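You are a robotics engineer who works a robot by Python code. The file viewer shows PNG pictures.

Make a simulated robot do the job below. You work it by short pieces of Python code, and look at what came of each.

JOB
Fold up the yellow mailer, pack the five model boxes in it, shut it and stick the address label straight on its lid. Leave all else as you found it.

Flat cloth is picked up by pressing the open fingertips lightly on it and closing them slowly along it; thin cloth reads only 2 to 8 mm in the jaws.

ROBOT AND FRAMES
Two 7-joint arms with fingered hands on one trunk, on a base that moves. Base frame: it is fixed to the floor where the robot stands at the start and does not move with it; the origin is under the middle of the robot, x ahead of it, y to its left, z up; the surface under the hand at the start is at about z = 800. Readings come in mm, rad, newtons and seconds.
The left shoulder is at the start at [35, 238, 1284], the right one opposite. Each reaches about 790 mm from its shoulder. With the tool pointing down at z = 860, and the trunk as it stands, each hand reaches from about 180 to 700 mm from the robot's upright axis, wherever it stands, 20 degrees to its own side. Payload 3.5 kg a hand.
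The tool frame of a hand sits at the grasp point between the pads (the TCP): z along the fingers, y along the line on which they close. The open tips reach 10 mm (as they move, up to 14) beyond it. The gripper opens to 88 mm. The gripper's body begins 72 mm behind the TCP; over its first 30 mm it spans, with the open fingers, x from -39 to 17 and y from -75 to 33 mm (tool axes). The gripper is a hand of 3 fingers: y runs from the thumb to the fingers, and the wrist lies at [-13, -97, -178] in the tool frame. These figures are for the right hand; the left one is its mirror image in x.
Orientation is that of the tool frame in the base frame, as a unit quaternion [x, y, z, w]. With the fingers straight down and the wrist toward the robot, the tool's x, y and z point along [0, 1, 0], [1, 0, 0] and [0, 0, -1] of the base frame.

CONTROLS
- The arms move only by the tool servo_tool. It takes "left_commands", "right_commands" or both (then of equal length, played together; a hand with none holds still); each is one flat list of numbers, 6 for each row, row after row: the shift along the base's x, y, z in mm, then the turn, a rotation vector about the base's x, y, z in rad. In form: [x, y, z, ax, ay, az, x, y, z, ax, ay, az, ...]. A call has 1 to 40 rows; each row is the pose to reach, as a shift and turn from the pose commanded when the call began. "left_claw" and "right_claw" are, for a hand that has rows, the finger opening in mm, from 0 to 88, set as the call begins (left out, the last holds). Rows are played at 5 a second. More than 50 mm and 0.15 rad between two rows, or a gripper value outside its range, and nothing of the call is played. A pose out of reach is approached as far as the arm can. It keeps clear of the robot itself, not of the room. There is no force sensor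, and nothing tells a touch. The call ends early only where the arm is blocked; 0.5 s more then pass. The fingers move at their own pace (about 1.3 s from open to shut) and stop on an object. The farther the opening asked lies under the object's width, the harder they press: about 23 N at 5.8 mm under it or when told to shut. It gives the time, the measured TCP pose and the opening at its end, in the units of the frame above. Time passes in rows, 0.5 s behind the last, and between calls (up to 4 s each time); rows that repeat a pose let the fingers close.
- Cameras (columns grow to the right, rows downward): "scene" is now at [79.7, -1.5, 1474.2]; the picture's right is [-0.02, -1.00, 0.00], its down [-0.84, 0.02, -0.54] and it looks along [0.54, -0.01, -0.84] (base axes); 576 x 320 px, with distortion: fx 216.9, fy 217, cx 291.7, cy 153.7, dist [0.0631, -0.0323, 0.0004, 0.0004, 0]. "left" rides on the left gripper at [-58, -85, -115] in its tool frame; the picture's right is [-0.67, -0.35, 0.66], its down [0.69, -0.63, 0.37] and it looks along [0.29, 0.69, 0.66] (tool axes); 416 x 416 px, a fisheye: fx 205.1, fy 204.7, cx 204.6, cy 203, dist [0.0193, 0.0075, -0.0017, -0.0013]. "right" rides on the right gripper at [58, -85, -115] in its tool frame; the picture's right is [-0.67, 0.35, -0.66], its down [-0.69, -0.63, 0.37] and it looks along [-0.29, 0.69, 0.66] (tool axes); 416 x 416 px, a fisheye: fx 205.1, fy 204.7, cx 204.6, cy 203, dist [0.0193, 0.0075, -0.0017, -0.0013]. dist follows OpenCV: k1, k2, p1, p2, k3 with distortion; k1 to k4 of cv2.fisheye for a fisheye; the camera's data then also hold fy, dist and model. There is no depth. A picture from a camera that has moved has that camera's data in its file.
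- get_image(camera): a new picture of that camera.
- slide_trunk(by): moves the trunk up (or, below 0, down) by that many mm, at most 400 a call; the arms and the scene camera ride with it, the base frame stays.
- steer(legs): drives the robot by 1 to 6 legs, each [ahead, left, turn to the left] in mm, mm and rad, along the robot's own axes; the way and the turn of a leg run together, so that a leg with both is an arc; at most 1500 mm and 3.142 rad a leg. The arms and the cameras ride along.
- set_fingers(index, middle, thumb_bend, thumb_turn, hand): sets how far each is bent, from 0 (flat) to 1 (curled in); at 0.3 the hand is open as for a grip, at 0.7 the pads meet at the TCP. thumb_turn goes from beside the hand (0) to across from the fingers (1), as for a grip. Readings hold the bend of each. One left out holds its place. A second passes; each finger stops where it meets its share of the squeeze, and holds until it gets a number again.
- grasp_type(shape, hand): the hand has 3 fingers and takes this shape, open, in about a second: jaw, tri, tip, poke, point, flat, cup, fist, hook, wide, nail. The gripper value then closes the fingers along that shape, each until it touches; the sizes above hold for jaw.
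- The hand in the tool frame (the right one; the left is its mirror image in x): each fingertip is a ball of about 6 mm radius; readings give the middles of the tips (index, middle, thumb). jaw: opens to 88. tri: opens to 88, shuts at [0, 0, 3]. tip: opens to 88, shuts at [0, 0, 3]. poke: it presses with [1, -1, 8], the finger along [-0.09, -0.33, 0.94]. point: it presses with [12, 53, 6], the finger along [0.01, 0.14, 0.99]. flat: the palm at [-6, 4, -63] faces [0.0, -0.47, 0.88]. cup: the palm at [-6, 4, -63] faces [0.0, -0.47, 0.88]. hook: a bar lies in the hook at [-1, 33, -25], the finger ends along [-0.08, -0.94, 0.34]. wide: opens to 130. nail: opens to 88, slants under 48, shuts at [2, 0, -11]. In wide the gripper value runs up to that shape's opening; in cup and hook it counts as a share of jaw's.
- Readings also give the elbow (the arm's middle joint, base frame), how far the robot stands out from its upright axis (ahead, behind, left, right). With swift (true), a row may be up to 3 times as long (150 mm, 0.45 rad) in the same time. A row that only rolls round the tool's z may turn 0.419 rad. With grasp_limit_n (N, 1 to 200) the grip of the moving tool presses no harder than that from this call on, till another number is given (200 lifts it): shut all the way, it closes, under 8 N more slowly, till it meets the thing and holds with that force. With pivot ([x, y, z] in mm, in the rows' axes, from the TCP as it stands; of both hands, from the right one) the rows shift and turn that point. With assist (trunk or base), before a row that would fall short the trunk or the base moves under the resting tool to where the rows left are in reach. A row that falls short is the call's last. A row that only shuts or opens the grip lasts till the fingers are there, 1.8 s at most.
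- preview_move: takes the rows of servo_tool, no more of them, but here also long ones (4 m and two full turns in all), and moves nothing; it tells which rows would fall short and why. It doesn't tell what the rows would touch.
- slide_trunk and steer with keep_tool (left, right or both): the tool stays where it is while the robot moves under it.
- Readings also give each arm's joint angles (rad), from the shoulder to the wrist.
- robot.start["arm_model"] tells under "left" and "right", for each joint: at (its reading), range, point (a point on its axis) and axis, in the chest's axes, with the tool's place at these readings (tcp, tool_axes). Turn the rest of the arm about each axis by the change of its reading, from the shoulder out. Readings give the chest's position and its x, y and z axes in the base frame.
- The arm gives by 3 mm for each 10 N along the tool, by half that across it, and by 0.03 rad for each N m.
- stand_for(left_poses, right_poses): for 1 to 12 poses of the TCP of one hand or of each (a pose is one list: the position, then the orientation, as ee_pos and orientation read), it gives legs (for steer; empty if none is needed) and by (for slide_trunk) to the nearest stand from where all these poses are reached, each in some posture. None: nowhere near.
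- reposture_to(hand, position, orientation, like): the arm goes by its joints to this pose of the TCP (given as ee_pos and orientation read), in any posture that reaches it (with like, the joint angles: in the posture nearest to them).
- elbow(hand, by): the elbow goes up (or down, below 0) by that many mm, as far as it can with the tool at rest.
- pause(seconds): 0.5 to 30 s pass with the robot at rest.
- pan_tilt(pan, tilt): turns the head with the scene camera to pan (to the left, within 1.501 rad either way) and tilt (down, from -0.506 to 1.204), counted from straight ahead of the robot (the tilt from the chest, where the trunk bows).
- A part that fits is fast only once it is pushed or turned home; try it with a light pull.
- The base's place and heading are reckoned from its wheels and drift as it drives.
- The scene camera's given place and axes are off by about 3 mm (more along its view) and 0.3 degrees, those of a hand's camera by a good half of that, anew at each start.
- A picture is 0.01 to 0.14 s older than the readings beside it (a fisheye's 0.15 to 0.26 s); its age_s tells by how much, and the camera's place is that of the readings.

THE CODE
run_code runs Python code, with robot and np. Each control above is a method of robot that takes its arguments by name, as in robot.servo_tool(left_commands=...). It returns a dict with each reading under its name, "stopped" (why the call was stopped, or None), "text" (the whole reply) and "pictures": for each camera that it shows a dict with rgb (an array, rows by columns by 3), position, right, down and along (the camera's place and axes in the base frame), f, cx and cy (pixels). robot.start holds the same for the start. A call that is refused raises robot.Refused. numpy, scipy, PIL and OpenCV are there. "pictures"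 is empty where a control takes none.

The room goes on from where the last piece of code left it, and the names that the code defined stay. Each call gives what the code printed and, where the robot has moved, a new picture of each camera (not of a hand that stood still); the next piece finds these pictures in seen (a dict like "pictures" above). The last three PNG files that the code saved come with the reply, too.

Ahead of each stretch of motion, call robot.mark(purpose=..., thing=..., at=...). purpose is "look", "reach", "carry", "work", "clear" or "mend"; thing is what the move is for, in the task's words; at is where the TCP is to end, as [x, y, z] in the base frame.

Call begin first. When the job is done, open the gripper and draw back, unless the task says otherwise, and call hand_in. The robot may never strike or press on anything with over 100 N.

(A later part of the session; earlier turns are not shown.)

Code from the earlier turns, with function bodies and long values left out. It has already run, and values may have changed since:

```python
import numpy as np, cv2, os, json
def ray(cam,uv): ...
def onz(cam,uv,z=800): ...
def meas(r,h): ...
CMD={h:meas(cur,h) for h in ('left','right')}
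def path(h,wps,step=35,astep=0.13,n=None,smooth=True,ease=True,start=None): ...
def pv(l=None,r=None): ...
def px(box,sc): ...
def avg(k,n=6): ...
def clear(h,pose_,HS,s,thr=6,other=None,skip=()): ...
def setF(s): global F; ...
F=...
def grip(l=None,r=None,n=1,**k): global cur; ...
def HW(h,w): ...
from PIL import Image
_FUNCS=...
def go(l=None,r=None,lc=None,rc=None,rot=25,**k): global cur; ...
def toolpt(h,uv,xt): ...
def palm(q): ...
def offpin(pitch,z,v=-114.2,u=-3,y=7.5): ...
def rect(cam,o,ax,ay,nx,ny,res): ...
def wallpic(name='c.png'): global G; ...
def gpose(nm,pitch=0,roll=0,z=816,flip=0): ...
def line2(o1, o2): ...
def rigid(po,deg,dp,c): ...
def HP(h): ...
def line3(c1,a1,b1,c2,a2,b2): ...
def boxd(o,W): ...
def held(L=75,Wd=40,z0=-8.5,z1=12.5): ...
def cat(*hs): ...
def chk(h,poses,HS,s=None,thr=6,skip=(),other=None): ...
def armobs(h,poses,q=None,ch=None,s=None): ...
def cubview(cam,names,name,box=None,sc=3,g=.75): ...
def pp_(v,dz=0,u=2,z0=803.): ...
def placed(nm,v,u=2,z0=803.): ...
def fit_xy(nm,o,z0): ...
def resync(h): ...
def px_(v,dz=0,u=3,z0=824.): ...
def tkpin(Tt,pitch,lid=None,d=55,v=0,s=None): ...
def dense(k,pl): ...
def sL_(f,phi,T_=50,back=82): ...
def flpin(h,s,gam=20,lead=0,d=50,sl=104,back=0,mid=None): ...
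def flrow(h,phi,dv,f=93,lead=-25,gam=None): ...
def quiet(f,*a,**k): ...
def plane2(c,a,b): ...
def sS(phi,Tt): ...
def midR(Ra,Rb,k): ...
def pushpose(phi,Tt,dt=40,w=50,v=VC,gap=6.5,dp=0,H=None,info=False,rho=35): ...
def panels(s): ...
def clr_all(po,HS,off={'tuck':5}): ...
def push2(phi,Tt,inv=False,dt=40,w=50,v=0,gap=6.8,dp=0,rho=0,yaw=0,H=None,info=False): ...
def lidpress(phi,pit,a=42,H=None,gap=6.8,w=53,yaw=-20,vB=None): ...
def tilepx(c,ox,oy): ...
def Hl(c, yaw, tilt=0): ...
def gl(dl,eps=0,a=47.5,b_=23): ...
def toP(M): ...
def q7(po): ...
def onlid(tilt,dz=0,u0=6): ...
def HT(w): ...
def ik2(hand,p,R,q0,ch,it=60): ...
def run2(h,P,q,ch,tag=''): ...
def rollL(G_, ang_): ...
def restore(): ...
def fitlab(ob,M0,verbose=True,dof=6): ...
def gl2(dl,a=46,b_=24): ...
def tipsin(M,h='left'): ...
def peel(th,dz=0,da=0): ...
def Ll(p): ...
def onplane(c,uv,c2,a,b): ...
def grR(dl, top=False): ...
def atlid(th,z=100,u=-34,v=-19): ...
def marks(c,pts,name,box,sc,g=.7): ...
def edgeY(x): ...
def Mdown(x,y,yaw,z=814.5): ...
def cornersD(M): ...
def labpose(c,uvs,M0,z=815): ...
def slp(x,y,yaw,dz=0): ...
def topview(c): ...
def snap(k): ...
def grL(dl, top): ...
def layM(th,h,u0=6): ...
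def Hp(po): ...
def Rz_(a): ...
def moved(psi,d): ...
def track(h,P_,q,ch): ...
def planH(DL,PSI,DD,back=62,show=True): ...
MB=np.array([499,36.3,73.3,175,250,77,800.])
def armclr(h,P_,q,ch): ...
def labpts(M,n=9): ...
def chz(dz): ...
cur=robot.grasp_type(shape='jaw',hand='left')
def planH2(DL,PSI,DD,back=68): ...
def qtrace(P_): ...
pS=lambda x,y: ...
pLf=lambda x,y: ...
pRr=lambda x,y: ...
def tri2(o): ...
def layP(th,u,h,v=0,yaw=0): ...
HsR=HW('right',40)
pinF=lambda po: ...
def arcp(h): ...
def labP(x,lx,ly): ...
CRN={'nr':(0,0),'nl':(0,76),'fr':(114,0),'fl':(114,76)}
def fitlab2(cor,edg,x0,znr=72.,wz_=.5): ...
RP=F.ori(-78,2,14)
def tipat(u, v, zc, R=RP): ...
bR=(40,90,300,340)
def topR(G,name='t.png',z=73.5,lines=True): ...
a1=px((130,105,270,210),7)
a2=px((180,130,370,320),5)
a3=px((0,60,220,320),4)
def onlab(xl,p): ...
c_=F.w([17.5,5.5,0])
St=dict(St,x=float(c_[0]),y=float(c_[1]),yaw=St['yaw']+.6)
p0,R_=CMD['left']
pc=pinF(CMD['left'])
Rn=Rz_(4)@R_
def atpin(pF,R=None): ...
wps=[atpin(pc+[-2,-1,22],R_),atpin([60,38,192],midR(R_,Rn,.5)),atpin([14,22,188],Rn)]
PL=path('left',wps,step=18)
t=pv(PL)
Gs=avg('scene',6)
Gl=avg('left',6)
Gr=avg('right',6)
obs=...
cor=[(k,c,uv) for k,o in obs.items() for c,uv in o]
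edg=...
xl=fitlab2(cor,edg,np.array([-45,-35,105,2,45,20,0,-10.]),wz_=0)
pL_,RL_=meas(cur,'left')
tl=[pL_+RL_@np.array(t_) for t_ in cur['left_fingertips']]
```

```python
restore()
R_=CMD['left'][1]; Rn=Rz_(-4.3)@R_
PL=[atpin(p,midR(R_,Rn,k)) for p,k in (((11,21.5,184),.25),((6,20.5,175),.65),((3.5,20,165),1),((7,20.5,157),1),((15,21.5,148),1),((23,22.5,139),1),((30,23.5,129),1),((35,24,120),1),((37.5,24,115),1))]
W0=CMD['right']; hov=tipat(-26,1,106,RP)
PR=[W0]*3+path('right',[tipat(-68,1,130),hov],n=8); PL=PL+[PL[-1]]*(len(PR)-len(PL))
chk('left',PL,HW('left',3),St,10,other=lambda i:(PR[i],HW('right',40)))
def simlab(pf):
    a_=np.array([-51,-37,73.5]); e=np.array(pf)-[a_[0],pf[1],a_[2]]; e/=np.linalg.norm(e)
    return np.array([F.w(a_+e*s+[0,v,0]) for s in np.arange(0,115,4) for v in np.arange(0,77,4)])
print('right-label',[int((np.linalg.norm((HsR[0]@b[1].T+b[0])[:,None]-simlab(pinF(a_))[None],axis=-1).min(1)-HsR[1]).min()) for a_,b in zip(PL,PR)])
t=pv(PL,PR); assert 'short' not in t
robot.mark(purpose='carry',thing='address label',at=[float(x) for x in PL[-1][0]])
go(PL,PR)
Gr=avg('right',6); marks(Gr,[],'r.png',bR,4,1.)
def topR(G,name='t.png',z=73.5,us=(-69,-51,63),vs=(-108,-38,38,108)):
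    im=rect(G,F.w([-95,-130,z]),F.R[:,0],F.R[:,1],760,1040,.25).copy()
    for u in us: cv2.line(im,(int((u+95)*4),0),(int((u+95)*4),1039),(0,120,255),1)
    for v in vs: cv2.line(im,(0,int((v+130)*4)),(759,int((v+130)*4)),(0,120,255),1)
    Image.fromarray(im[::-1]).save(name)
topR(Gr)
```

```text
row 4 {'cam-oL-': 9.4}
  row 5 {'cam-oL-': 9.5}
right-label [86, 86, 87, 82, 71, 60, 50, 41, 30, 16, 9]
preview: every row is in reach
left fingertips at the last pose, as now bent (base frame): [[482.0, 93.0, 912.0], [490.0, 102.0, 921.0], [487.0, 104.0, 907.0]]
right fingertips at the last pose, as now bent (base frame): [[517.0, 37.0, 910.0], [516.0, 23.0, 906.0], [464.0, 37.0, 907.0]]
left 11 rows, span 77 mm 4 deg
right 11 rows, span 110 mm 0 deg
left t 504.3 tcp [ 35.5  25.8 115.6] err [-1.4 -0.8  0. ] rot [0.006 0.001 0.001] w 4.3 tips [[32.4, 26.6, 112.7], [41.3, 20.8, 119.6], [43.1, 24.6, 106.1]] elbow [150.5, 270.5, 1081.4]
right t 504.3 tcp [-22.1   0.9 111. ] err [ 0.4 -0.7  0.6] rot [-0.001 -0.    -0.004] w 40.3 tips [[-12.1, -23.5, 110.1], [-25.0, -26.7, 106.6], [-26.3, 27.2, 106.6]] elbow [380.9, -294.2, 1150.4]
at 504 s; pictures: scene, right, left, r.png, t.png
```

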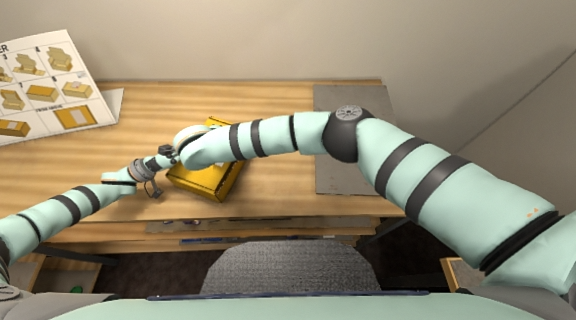

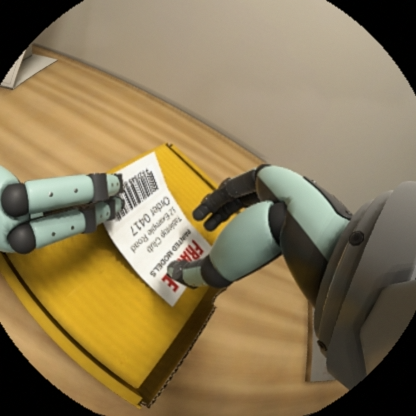

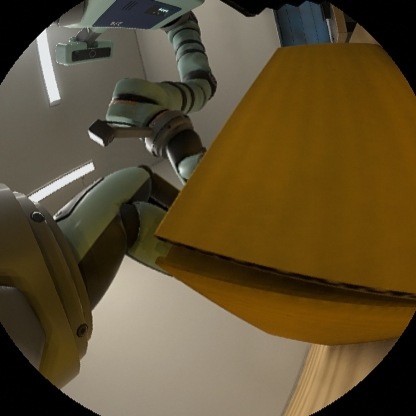

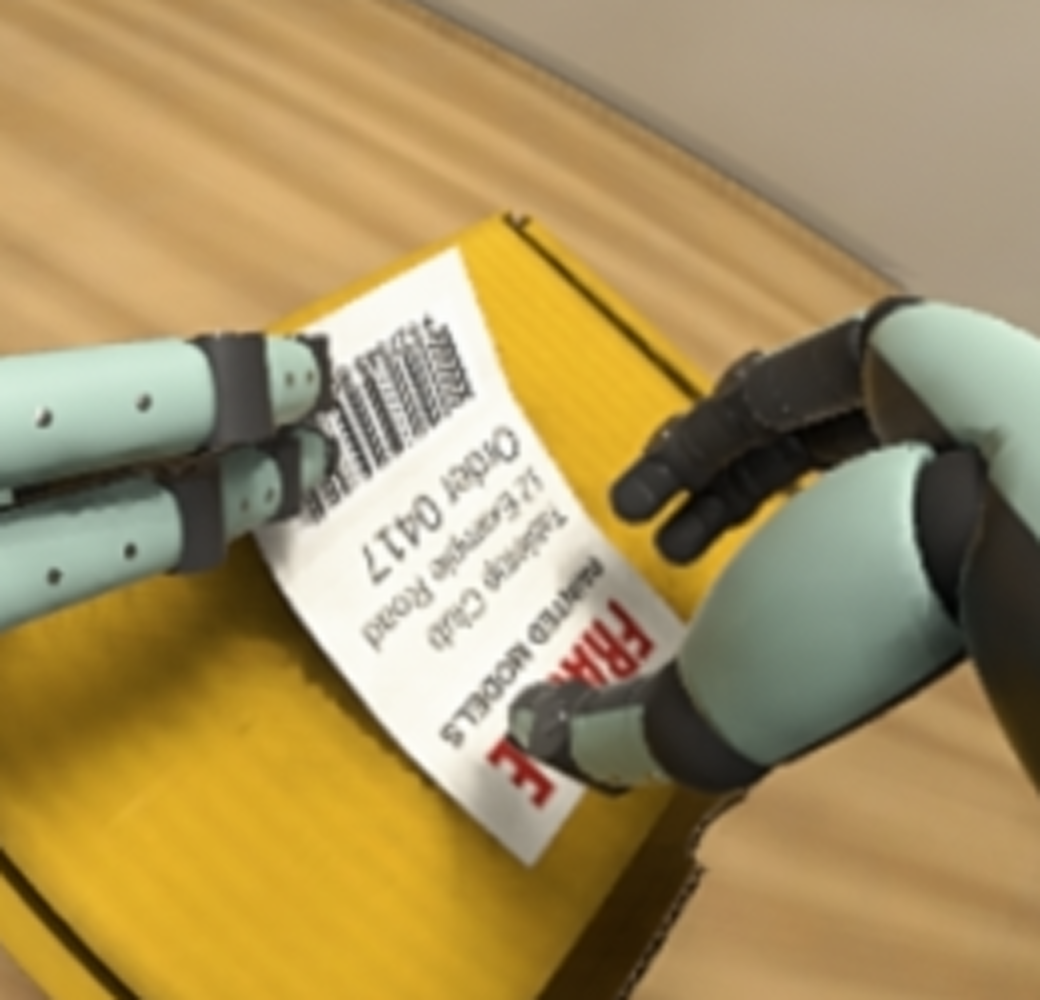

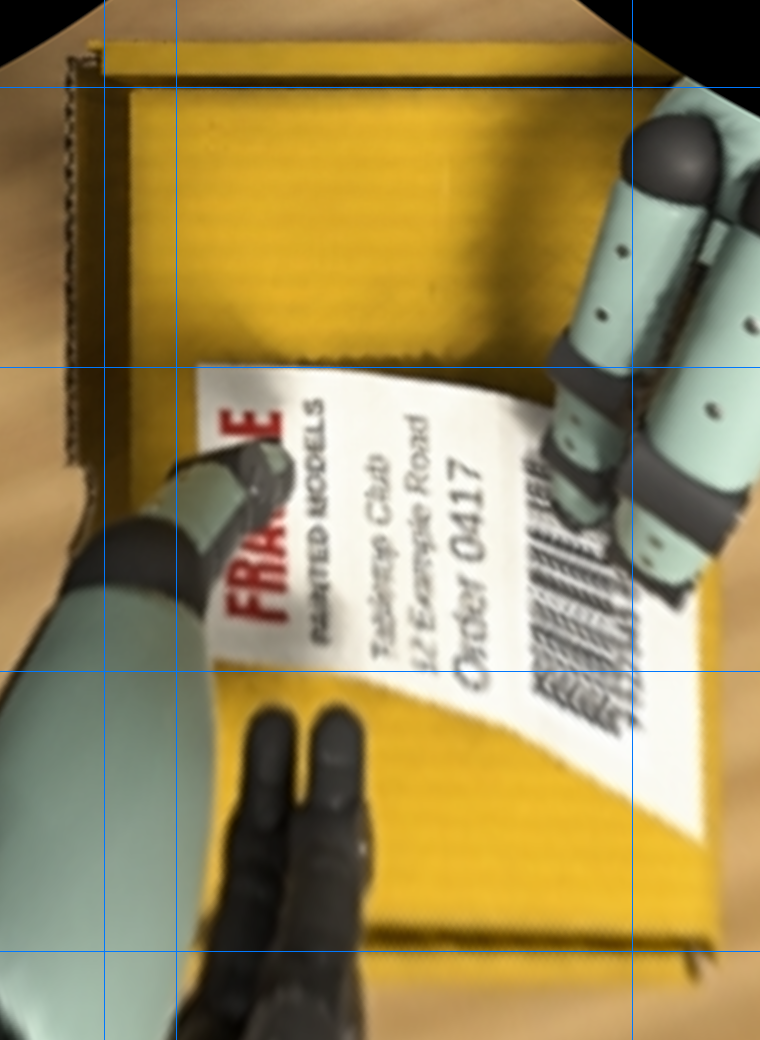

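```python
a3=px(bR,4)
c_=F.w([6,0,0]); St=dict(St,x=float(c_[0]),y=float(c_[1])); setF(St); MB[:2]=c_[:2]
cor=[('nl',Gr,a3(530,868)),('fr',Gr,a3(457,245))]
edg=[('bar',Gr,a3(300,329)),('bar',Gr,a3(380,285)),('E',Gr,a3(253,538)),('E',Gr,a3(305,626)),('E',Gr,a3(380,725)),('E',Gr,a3(460,805)),('F',Gr,a3(485,325)),('F',Gr,a3(512,395)),('F',Gr,a3(565,478)),('F',Gr,a3(620,553)),('F',Gr,a3(686,625)),('red',Gr,a3(584,792)),('red',Gr,a3(676,657))]
pL_,RL_=meas(cur,'left'); tl=[pL_+RL_@np.array(t_) for t_ in cur['left_fingertips']]
for z in (73,75):
    xl=fitlab2(cor,edg,np.array([-50,-37,73,1,12,3,10,10.]),znr=z)
    print('  ',[onlab(xl,p) for p in tl],{k:F.l(labP(xl,*v)[0]).round(1).tolist() for k,v in CRN.items()})
for nm,pts in (('far side gap',((515,228),(600,308),(698,397))),('near side gap',((3,860),(65,935),(128,997))),('front edge',((537,997),(668,795)))):
    print(nm,[F.l(onz(Gr,a3(*xy),873.5)).round(1)[:2].tolist() for xy in pts])
print([F.l(p).round(1) for p in tl])
```

```text
nr [-51.4 -37.8  70.6] yaw 0.6 slope 6.6 roll 1.0 bends 16.8 14.6 rms 0.42
   [([94.0, 64.0], 13.3), ([105.0, 58.5], 13.4), ([98.5, 62.0], 1.6)] {'nr': [-51.4, -37.8, 70.6], 'nl': [-52.3, 38.2, 71.9], 'fr': [51.2, -37.2, 113.4], 'fl': [50.3, 38.8, 114.7]}
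nr [-51.4 -37.7  70.8] yaw 0.6 slope 6.2 roll 1.0 bends 17.1 14.6 rms 0.58
   [([94.0, 64.0], 13.4), ([105.0, 58.5], 13.5), ([98.5, 62.0], 1.7)] {'nr': [-51.4, -37.7, 70.8], 'nl': [-52.3, 38.3, 72.1], 'fr': [51.2, -37.2, 113.4], 'fl': [50.4, 38.7, 114.7]}
far side gap [[71.0, -106.0], [32.0, -104.7], [-9.6, -105.0]]
near side gap [[18.7, 108.8], [2.1, 109.4], [-12.6, 109.0]]
front edge [[-68.5, 59.2], [-67.6, 4.9]]
[array([ 26.4,  26.6, 112.7]), array([ 35.3,  20.8, 119.6]), array([ 37.1,  24.6, 106.1])]
at 504 s; pictures: none, as the robot has not moved
```

```python
restore()
p0,R_=CMD['left']
PL=[(p0+F.R@np.array([du,0,0]),R_) for du in (0,0,-1,-3,-4,-4)]
PR=[tipat(-28,0,z) for z in (97,88,82,78,75.5,75)]
robot.mark(purpose='work',thing='address label',at=[float(x) for x in PR[-1][0]])
go(PL,PR)
robot.mark(purpose='clear',thing='address label',at=[float(x) for x in PL[-1][0]])
grip(l=24,n=3,grasp_limit_n=200)
print(cur['left_fingertips'],cur['left_bend'])
Gr=avg('right',6); marks(Gr,[],'r.png',bR,4,1.); topR(Gr)
```

```text
left 6 rows, span 4 mm 0 deg
right 6 rows, span 31 mm 0 deg
left t 506.0 tcp [ 26.9  26.3 116.2] err [ 0.1 -0.3  0.6] rot [0.006 0.001 0.001] w 4.1 tips [[23.9, 27.1, 113.3], [32.7, 21.3, 120.2], [34.6, 25.1, 106.7]] elbow [150.2, 272.8, 1080.8]
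right t 506.0 tcp [-25.9   1.3  84.5] err [-1.4  0.7  5.1] rot [-0.003 -0.002 -0.002] w 40.8 tips [[-15.9, -23.1, 83.7], [-28.7, -26.3, 80.1], [-30.1, 28.0, 82.2]] elbow [365.7, -283.8, 1139.9]
left t 508.1 tcp [ 26.6  26.4 116.4] err [-0.2 -0.2  0.8] rot [0.006 0.001 0.001] w 30.2 tips [[9.7, 25.9, 126.6], [19.8, 21.6, 134.8], [42.6, 23.2, 97.9]] elbow [150.2, 272.8, 1080.8]
right t 508.1 tcp [-25.6   1.1  84.9] err [-1.2  0.4  5.5] rot [-0.013 -0.003 -0.003] w 40.2 tips [[-15.6, -23.3, 84.3], [-28.5, -26.6, 80.8], [-29.8, 27.8, 82.3]] elbow [365.8, -281.3, 1139.9]
[[-4.9, 18.8, 3.3], [8.8, 18.0, 2.5], [0.4, -24.6, 2.2]] [0.59, 0.59, 0.55, 1.0]
at 508 s; pictures: scene, right, left, r.png, t.png
```

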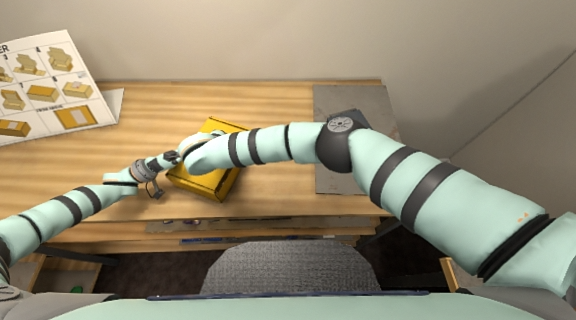

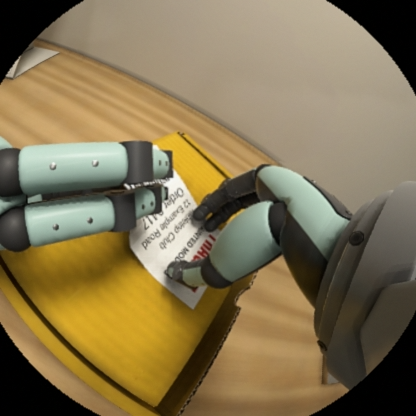

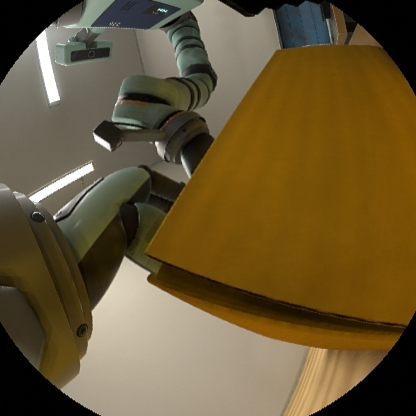

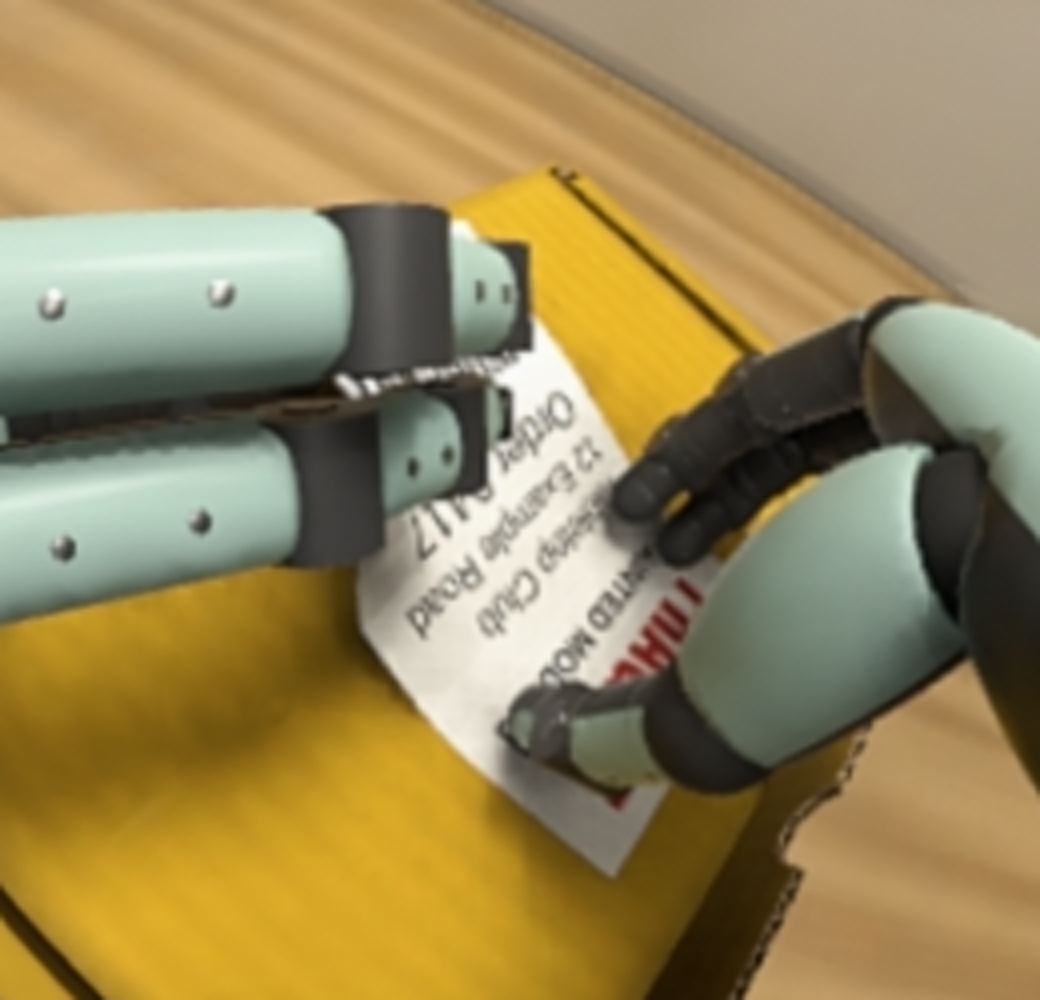

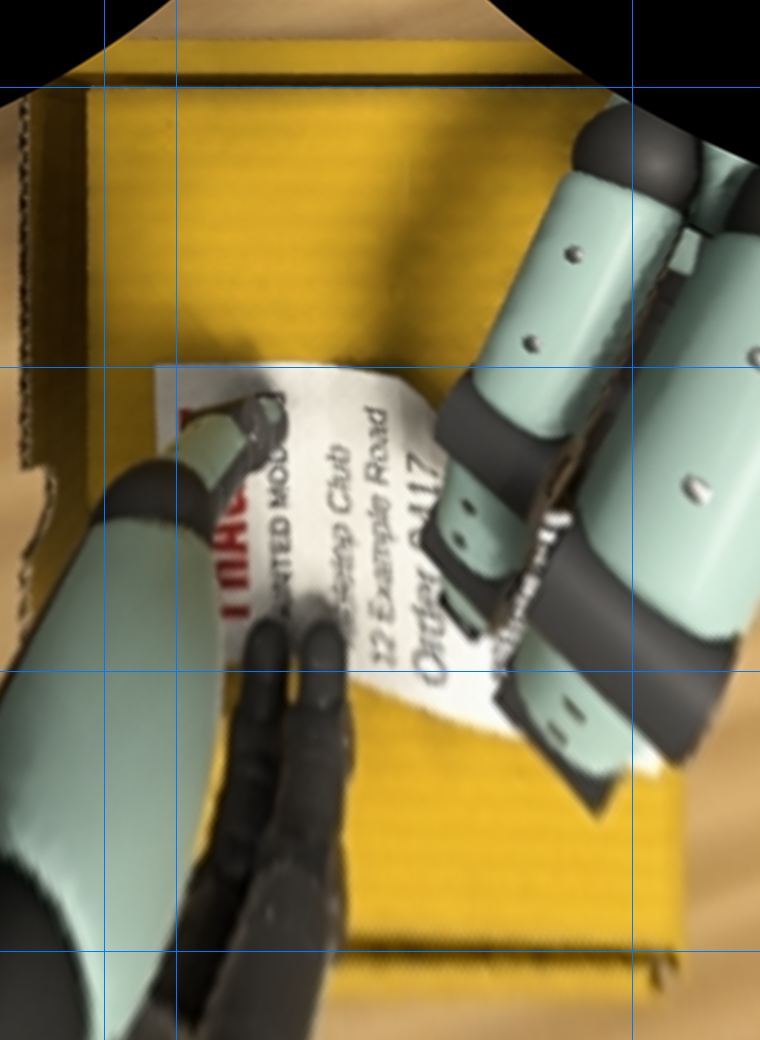

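```python
Gs0=Gs; Gs=avg('scene',8); Gl=avg('left',4)
ims=[]
for G in (Gs0,Gs):
    im=rect(G,F.w([-110,-140,75]),F.R[:,0],F.R[:,1],460,620,.5).copy()
    for u in (-69,81): cv2.line(im,(int((u+110)*2),0),(int((u+110)*2),619),(0,120,255),1)
    for v in (-108,108): cv2.line(im,(0,int((v+140)*2)),(459,int((v+140)*2)),(0,120,255),1)
    ims.append(im[::-1])
Image.fromarray(np.hstack(ims)).resize((1380,930),Image.BICUBIC).save('s.png')
print(np.array(Gs0['position']),np.array(Gs['position']))
marks(Gl,[F.w([u,v,z]) for u,v,z in ((75,118,76),(75,118,0),(-75,118,76),(-75,118,0))],'l.png',(0,0,416,416),2,.7)
print(F.l(np.array(Gl['position'])).round(1),F.l(np.array(Gr['position'])).round(1))
```

```text
[ 161.89746298 -209.29130979 1437.02058748] [ 159.69724313 -209.49138773 1437.71306068]
[ 76.3 151.4  41.3] [-15.1  94.1 205.6]
at 508 s; pictures: s.png, l.png
```

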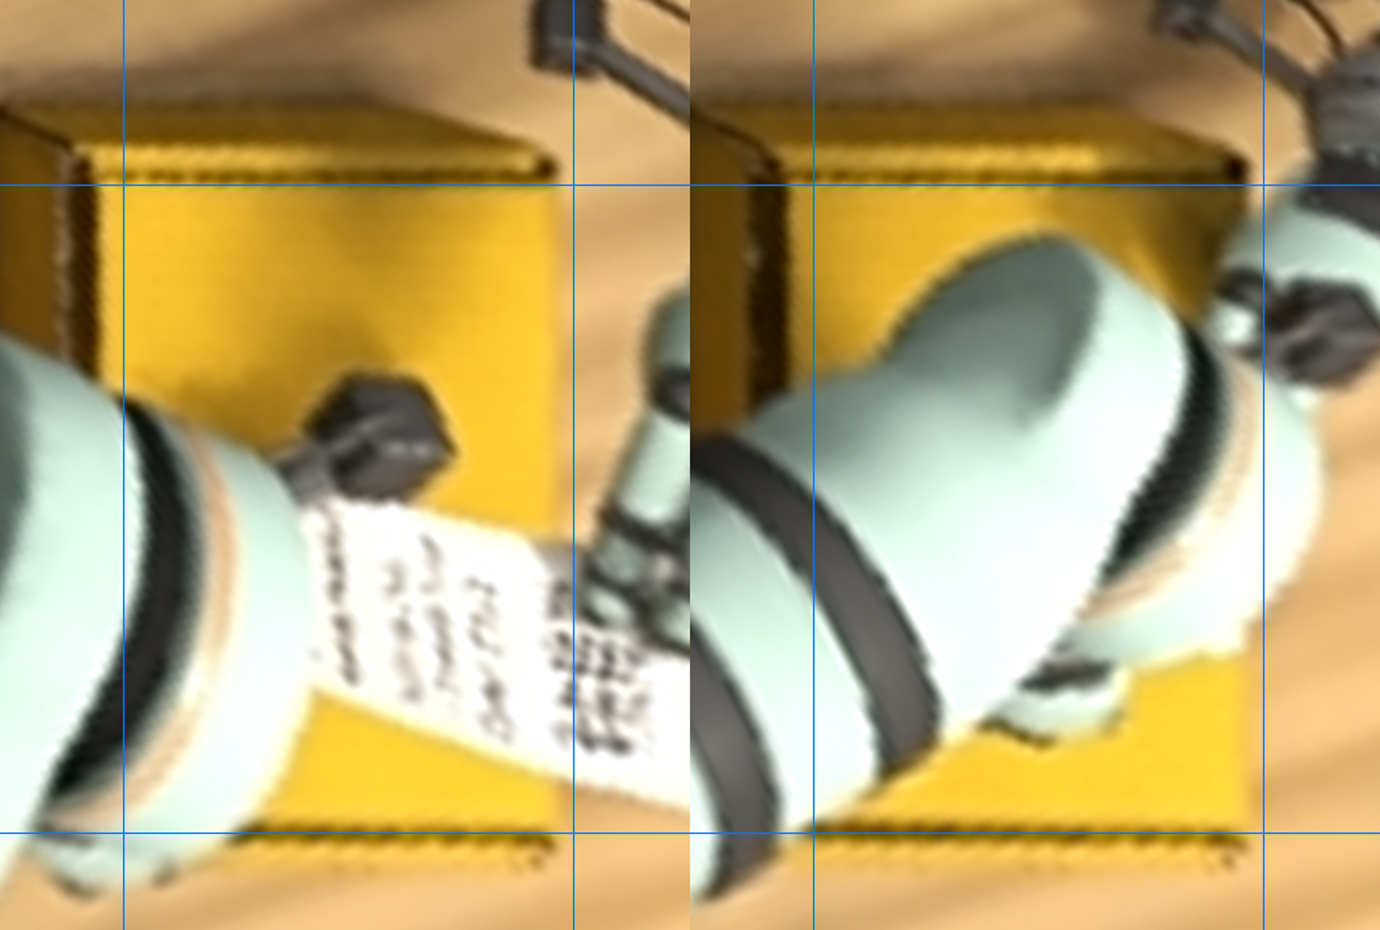

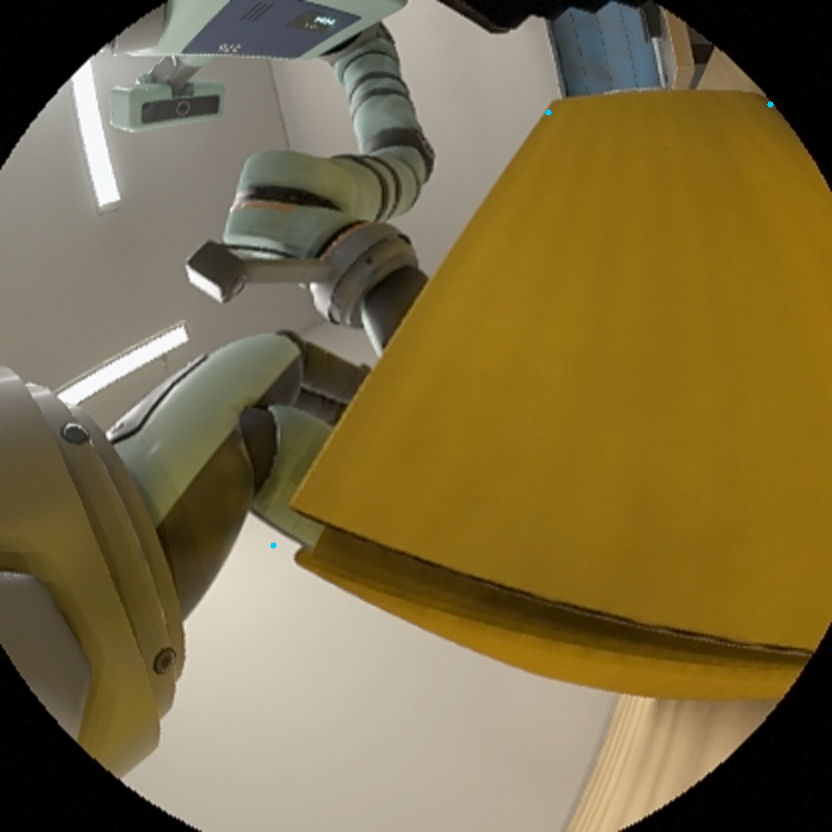

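```python
c_=F.w([-6,0,0]); St=dict(St,x=float(c_[0]),y=float(c_[1])); setF(St); MB[:2]=c_[:2]
Gr=avg('right',8); bR2=(110,125,230,315); marks(Gr,[],'r.png',bR2,6,1.); topR(Gr)
def onv(c,uv,v):
    o=F.l(np.array(c['position'])); d=F.R.T@ray(c,uv); return o+d*(v-o[1])/d[1]
print('F edge',[onv(Gr,a3(*xy),-37).round(1)[[0,2]].tolist() for xy in ((628,466),(600,418),(570,368),(535,318),(466,222))])
print('E edge',[onv(Gr,a3(*xy),39).round(1)[[0,2]].tolist() for xy in ((612,879),(500,790),(430,725),(395,680),(362,632),(357,590),(357,565))])
pL_,RL_=meas(cur,'left'); print([F.l(pL_+RL_@np.array(t_)).round(1) for t_ in cur['left_fingertips']])
```

```text
F edge [[-1.9, 74.9], [9.8, 79.9], [21.8, 84.8], [34.7, 88.6], [60.3, 95.7]]
E edge [[-50.4, 73.6], [-25.6, 71.9], [-9.3, 72.4], [0.1, 76.2], [9.1, 80.9], [13.0, 90.9], [14.7, 96.9]]
[array([ 15.7,  25.9, 126.6]), array([ 25.8,  21.6, 134.8]), array([48.6, 23.2, 97.9])]
at 508 s; pictures: r.png, t.png
```

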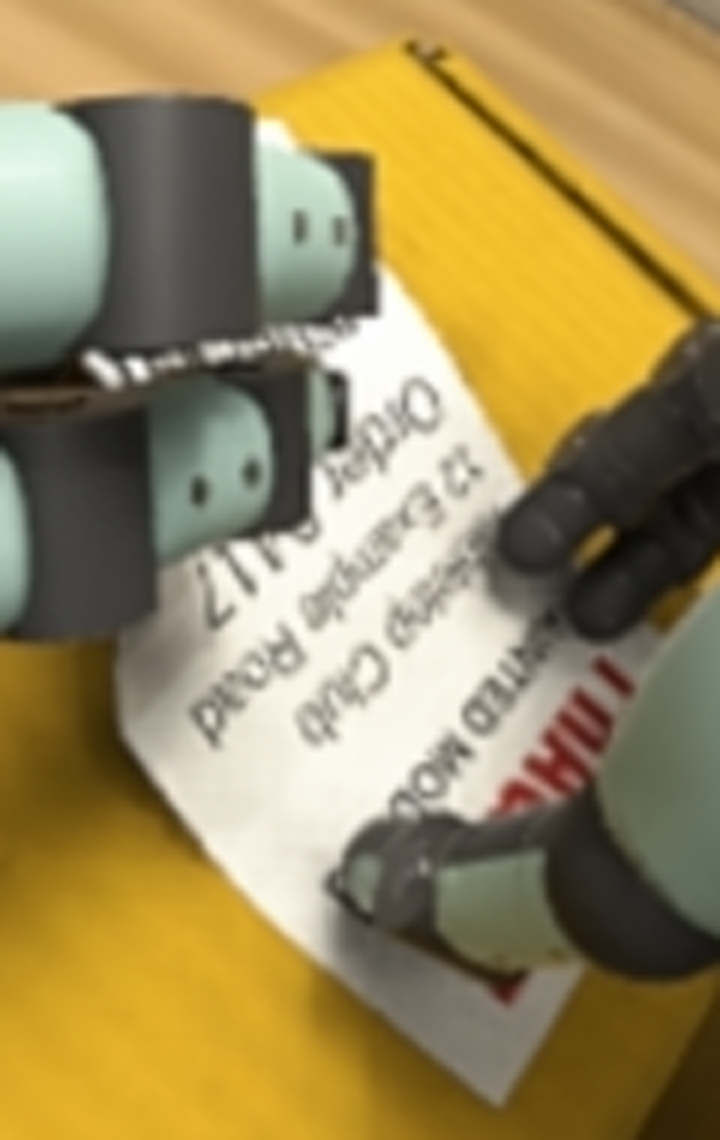

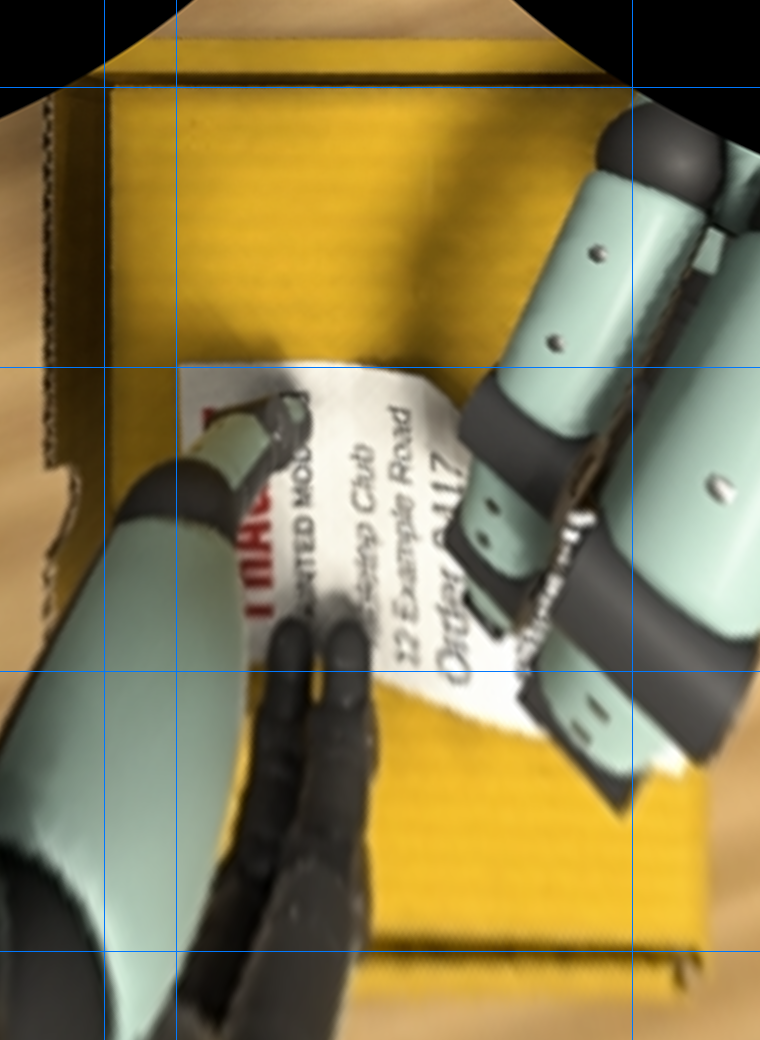

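```python
restore()
Gr_a=Gr
p0,R_=CMD['left']
PL=[(p0+F.R@np.array([du,0,0]),R_) for du in np.arange(1,9)*1.25]
assert not any(clear('left',p_,HW('left',30),St,3) for p_ in PL)
robot.mark(purpose='clear',thing='address label',at=[float(x) for x in PL[-1][0]])
go(PL)
print(cur['left_fingertips'])
Gr=avg('right',6); marks(Gr,[],'r.png',bR2,6,1.); topR(Gr)
```

```text
left 8 rows, span 10 mm 0 deg
left t 510.2 tcp [ 42.7  26.9 116.2] err [-0.1  0.4  0.6] rot [0.006 0.001 0.001] w 24.9 tips [[25.9, 26.4, 126.4], [36.0, 22.1, 134.6], [54.2, 23.8, 100.9]] elbow [154.2, 269.1, 1082.5]
right t 510.2 tcp [-19.5   0.9  84.7] err [-1.   0.3  5.3] rot [-0.01  -0.002  0.   ] w 40.2 tips [[-9.4, -23.5, 84.1], [-22.2, -26.7, 80.5], [-23.8, 27.6, 82.2]] elbow [365.8, -281.3, 1139.9]
[[-4.9, 18.8, 3.3], [8.8, 18.0, 2.5], [-0.7, -19.2, 2.8]]
at 510 s; pictures: scene, left, r.png, t.png
```

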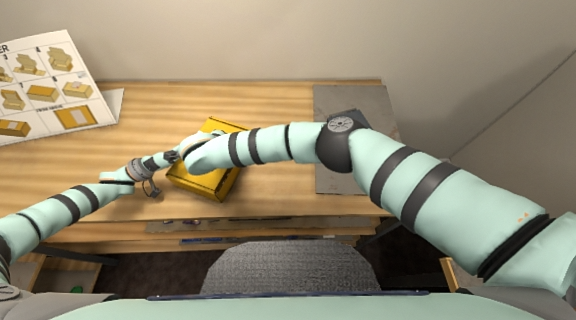

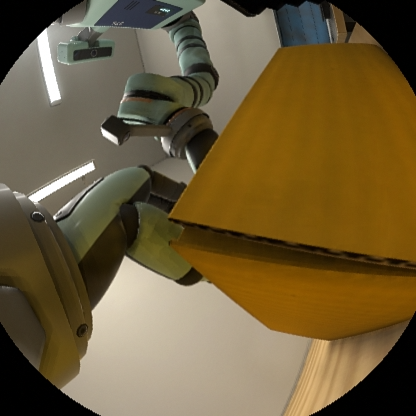

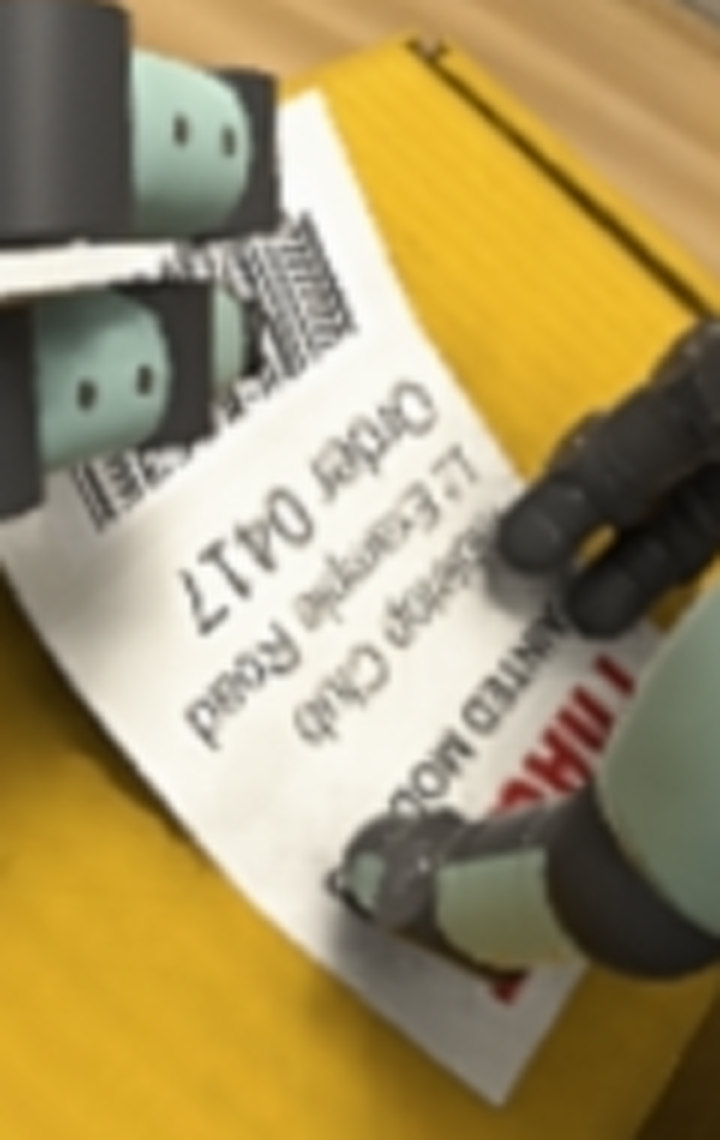

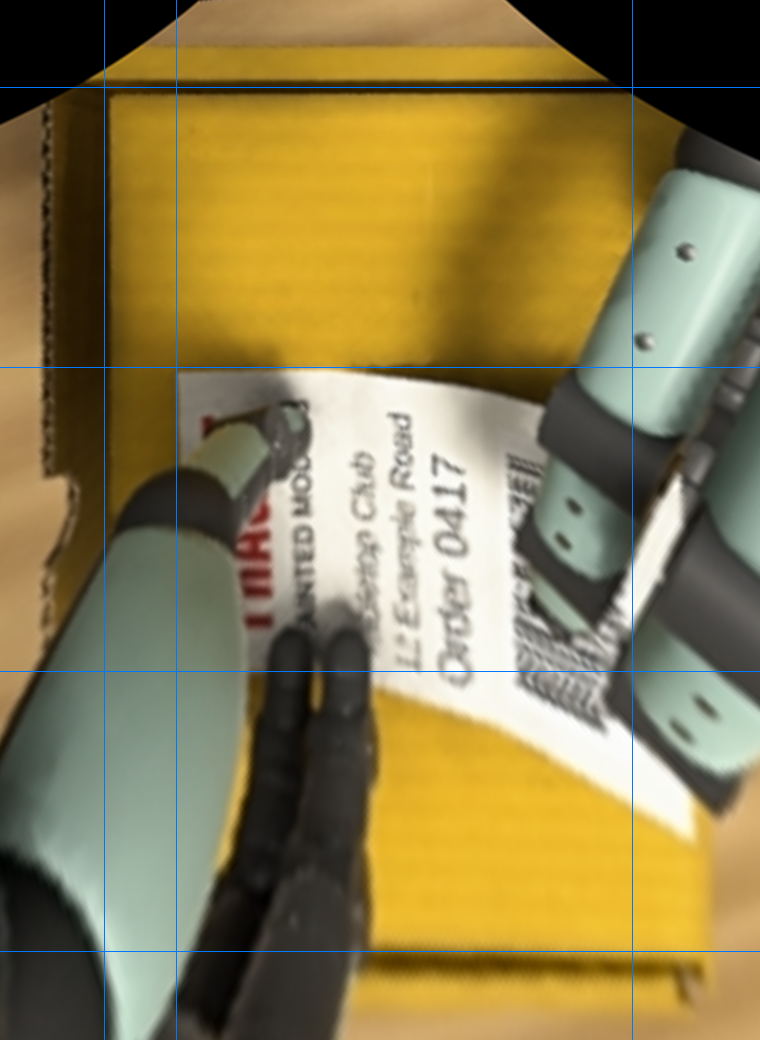

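```python
Gr=avg('right',6); Gl=avg('left',4); a4=px(bR2,6)
pr=np.array([onv(Gr,a4(*xy),-38.5) for xy in ((525,487),(470,405),(415,315),(365,205),(320,88))]); print('F edge',pr[:,[0,2]].round(1).tolist(),'len',np.linalg.norm(np.diff(pr,axis=0),axis=1).sum()+pr[0,0]+50.4)
pr=np.array([onv(Gr,a4(*xy),37.5) for xy in ((500,1107),(255,910),(160,805),(75,690),(0,565))]); print('E edge',pr[:,[0,2]].round(1).tolist())
pL_,RL_=meas(cur,'left'); print([F.l(pL_+RL_@np.array(t_)).round(1) for t_ in cur['left_fingertips']])
marks(Gr,[pL_+RL_@np.array(cur['left_fingertips'][2])],'r.png',(60,110,230,315),5,1.); marks(Gl,[pL_+RL_@np.array(cur['left_fingertips'][2])],'l.png',(110,150,290,330),5,.6)
```

```text
F edge [[-2.1, 76.2], [12.0, 80.9], [26.5, 86.6], [41.7, 95.7], [56.5, 106.1]] len 114.54071749285282
E edge [[-50.2, 75.6], [-14.4, 72.5], [1.4, 75.8], [16.3, 81.8], [30.1, 90.1]]
[array([ 25.9,  26.4, 126.4]), array([ 36. ,  22.1, 134.6]), array([ 54.2,  23.8, 100.9])]
at 510 s; pictures: r.png, l.png
```

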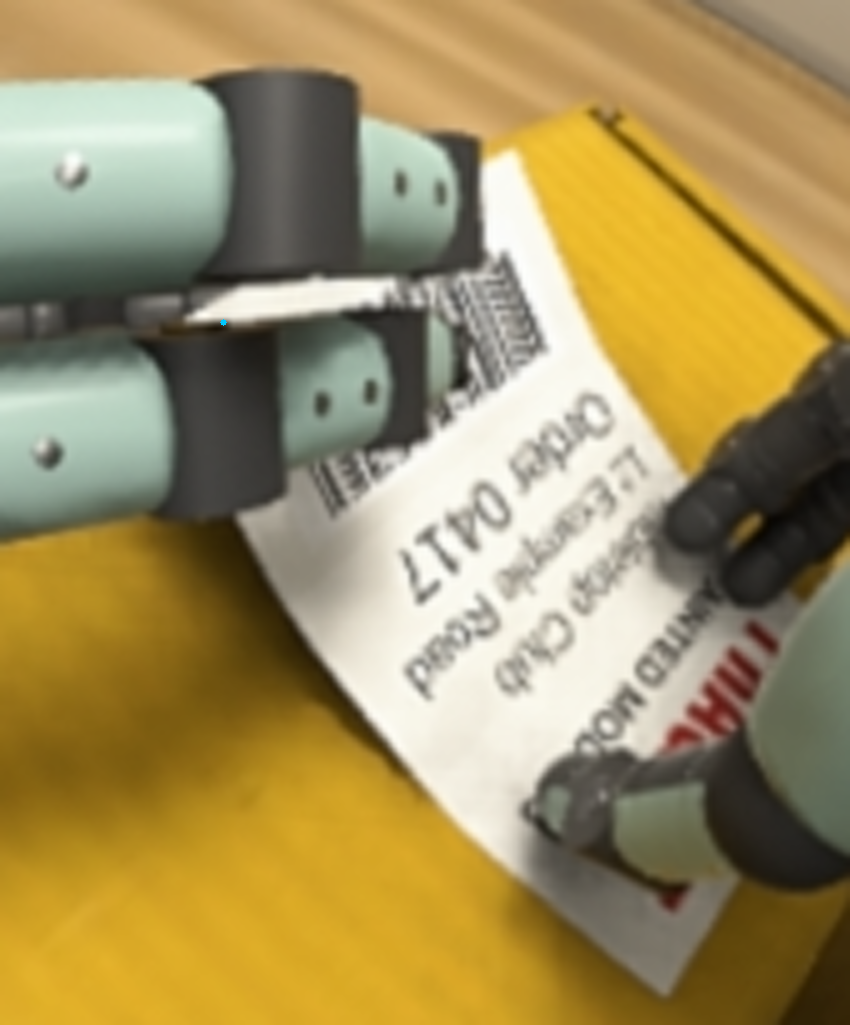

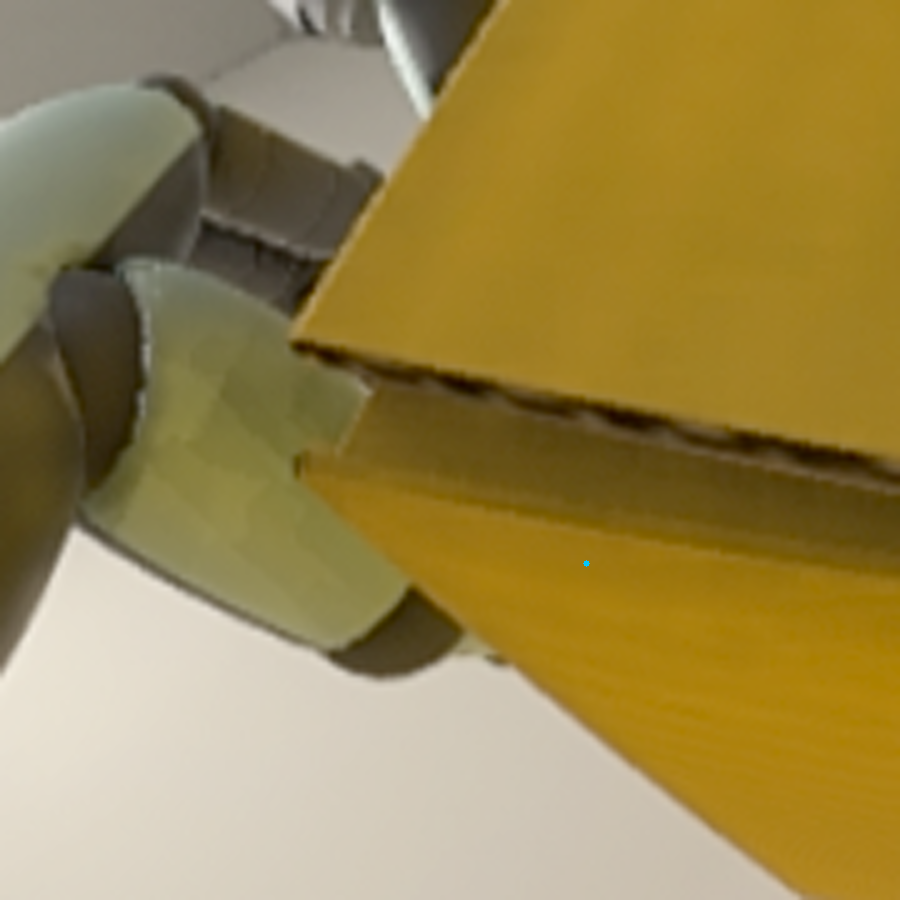

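```python
restore()
p0,R_=CMD['left']
PL=[(p0+F.R@np.array([du,0,0]),R_) for du in (1.5,3,4.5,6,8,10,12,14.5,17,20)]
assert not any(clear('left',p_,HW('left',30),St,3) for p_ in PL)
robot.mark(purpose='clear',thing='address label',at=[float(x) for x in PL[-1][0]])
go(PL)
print(cur['left_fingertips'])
Gr=avg('right',6); marks(Gr,[],'r.png',(60,110,230,315),5,1.); topR(Gr)
```

```text
left 10 rows, span 20 mm 0 deg
left t 512.6 tcp [ 61.8  26.4 116.8] err [-1.  -0.1  1.2] rot [0.006 0.001 0.001] w 24.7 tips [[45.0, 25.9, 127.0], [55.1, 21.6, 135.2], [73.3, 23.3, 101.5]] elbow [158.9, 271.0, 1082.3]
right t 512.6 tcp [-19.6   1.3  84.8] err [-1.1  0.7  5.4] rot [-0.012 -0.001  0.   ] w 40.2 tips [[-9.5, -23.1, 84.2], [-22.3, -26.3, 80.6], [-23.9, 28.0, 82.2]] elbow [365.8, -281.3, 1139.9]
[[-4.9, 18.8, 3.3], [8.8, 18.0, 2.5], [-0.7, -19.2, 2.8]]
at 513 s; pictures: scene, left, r.png, t.png
```

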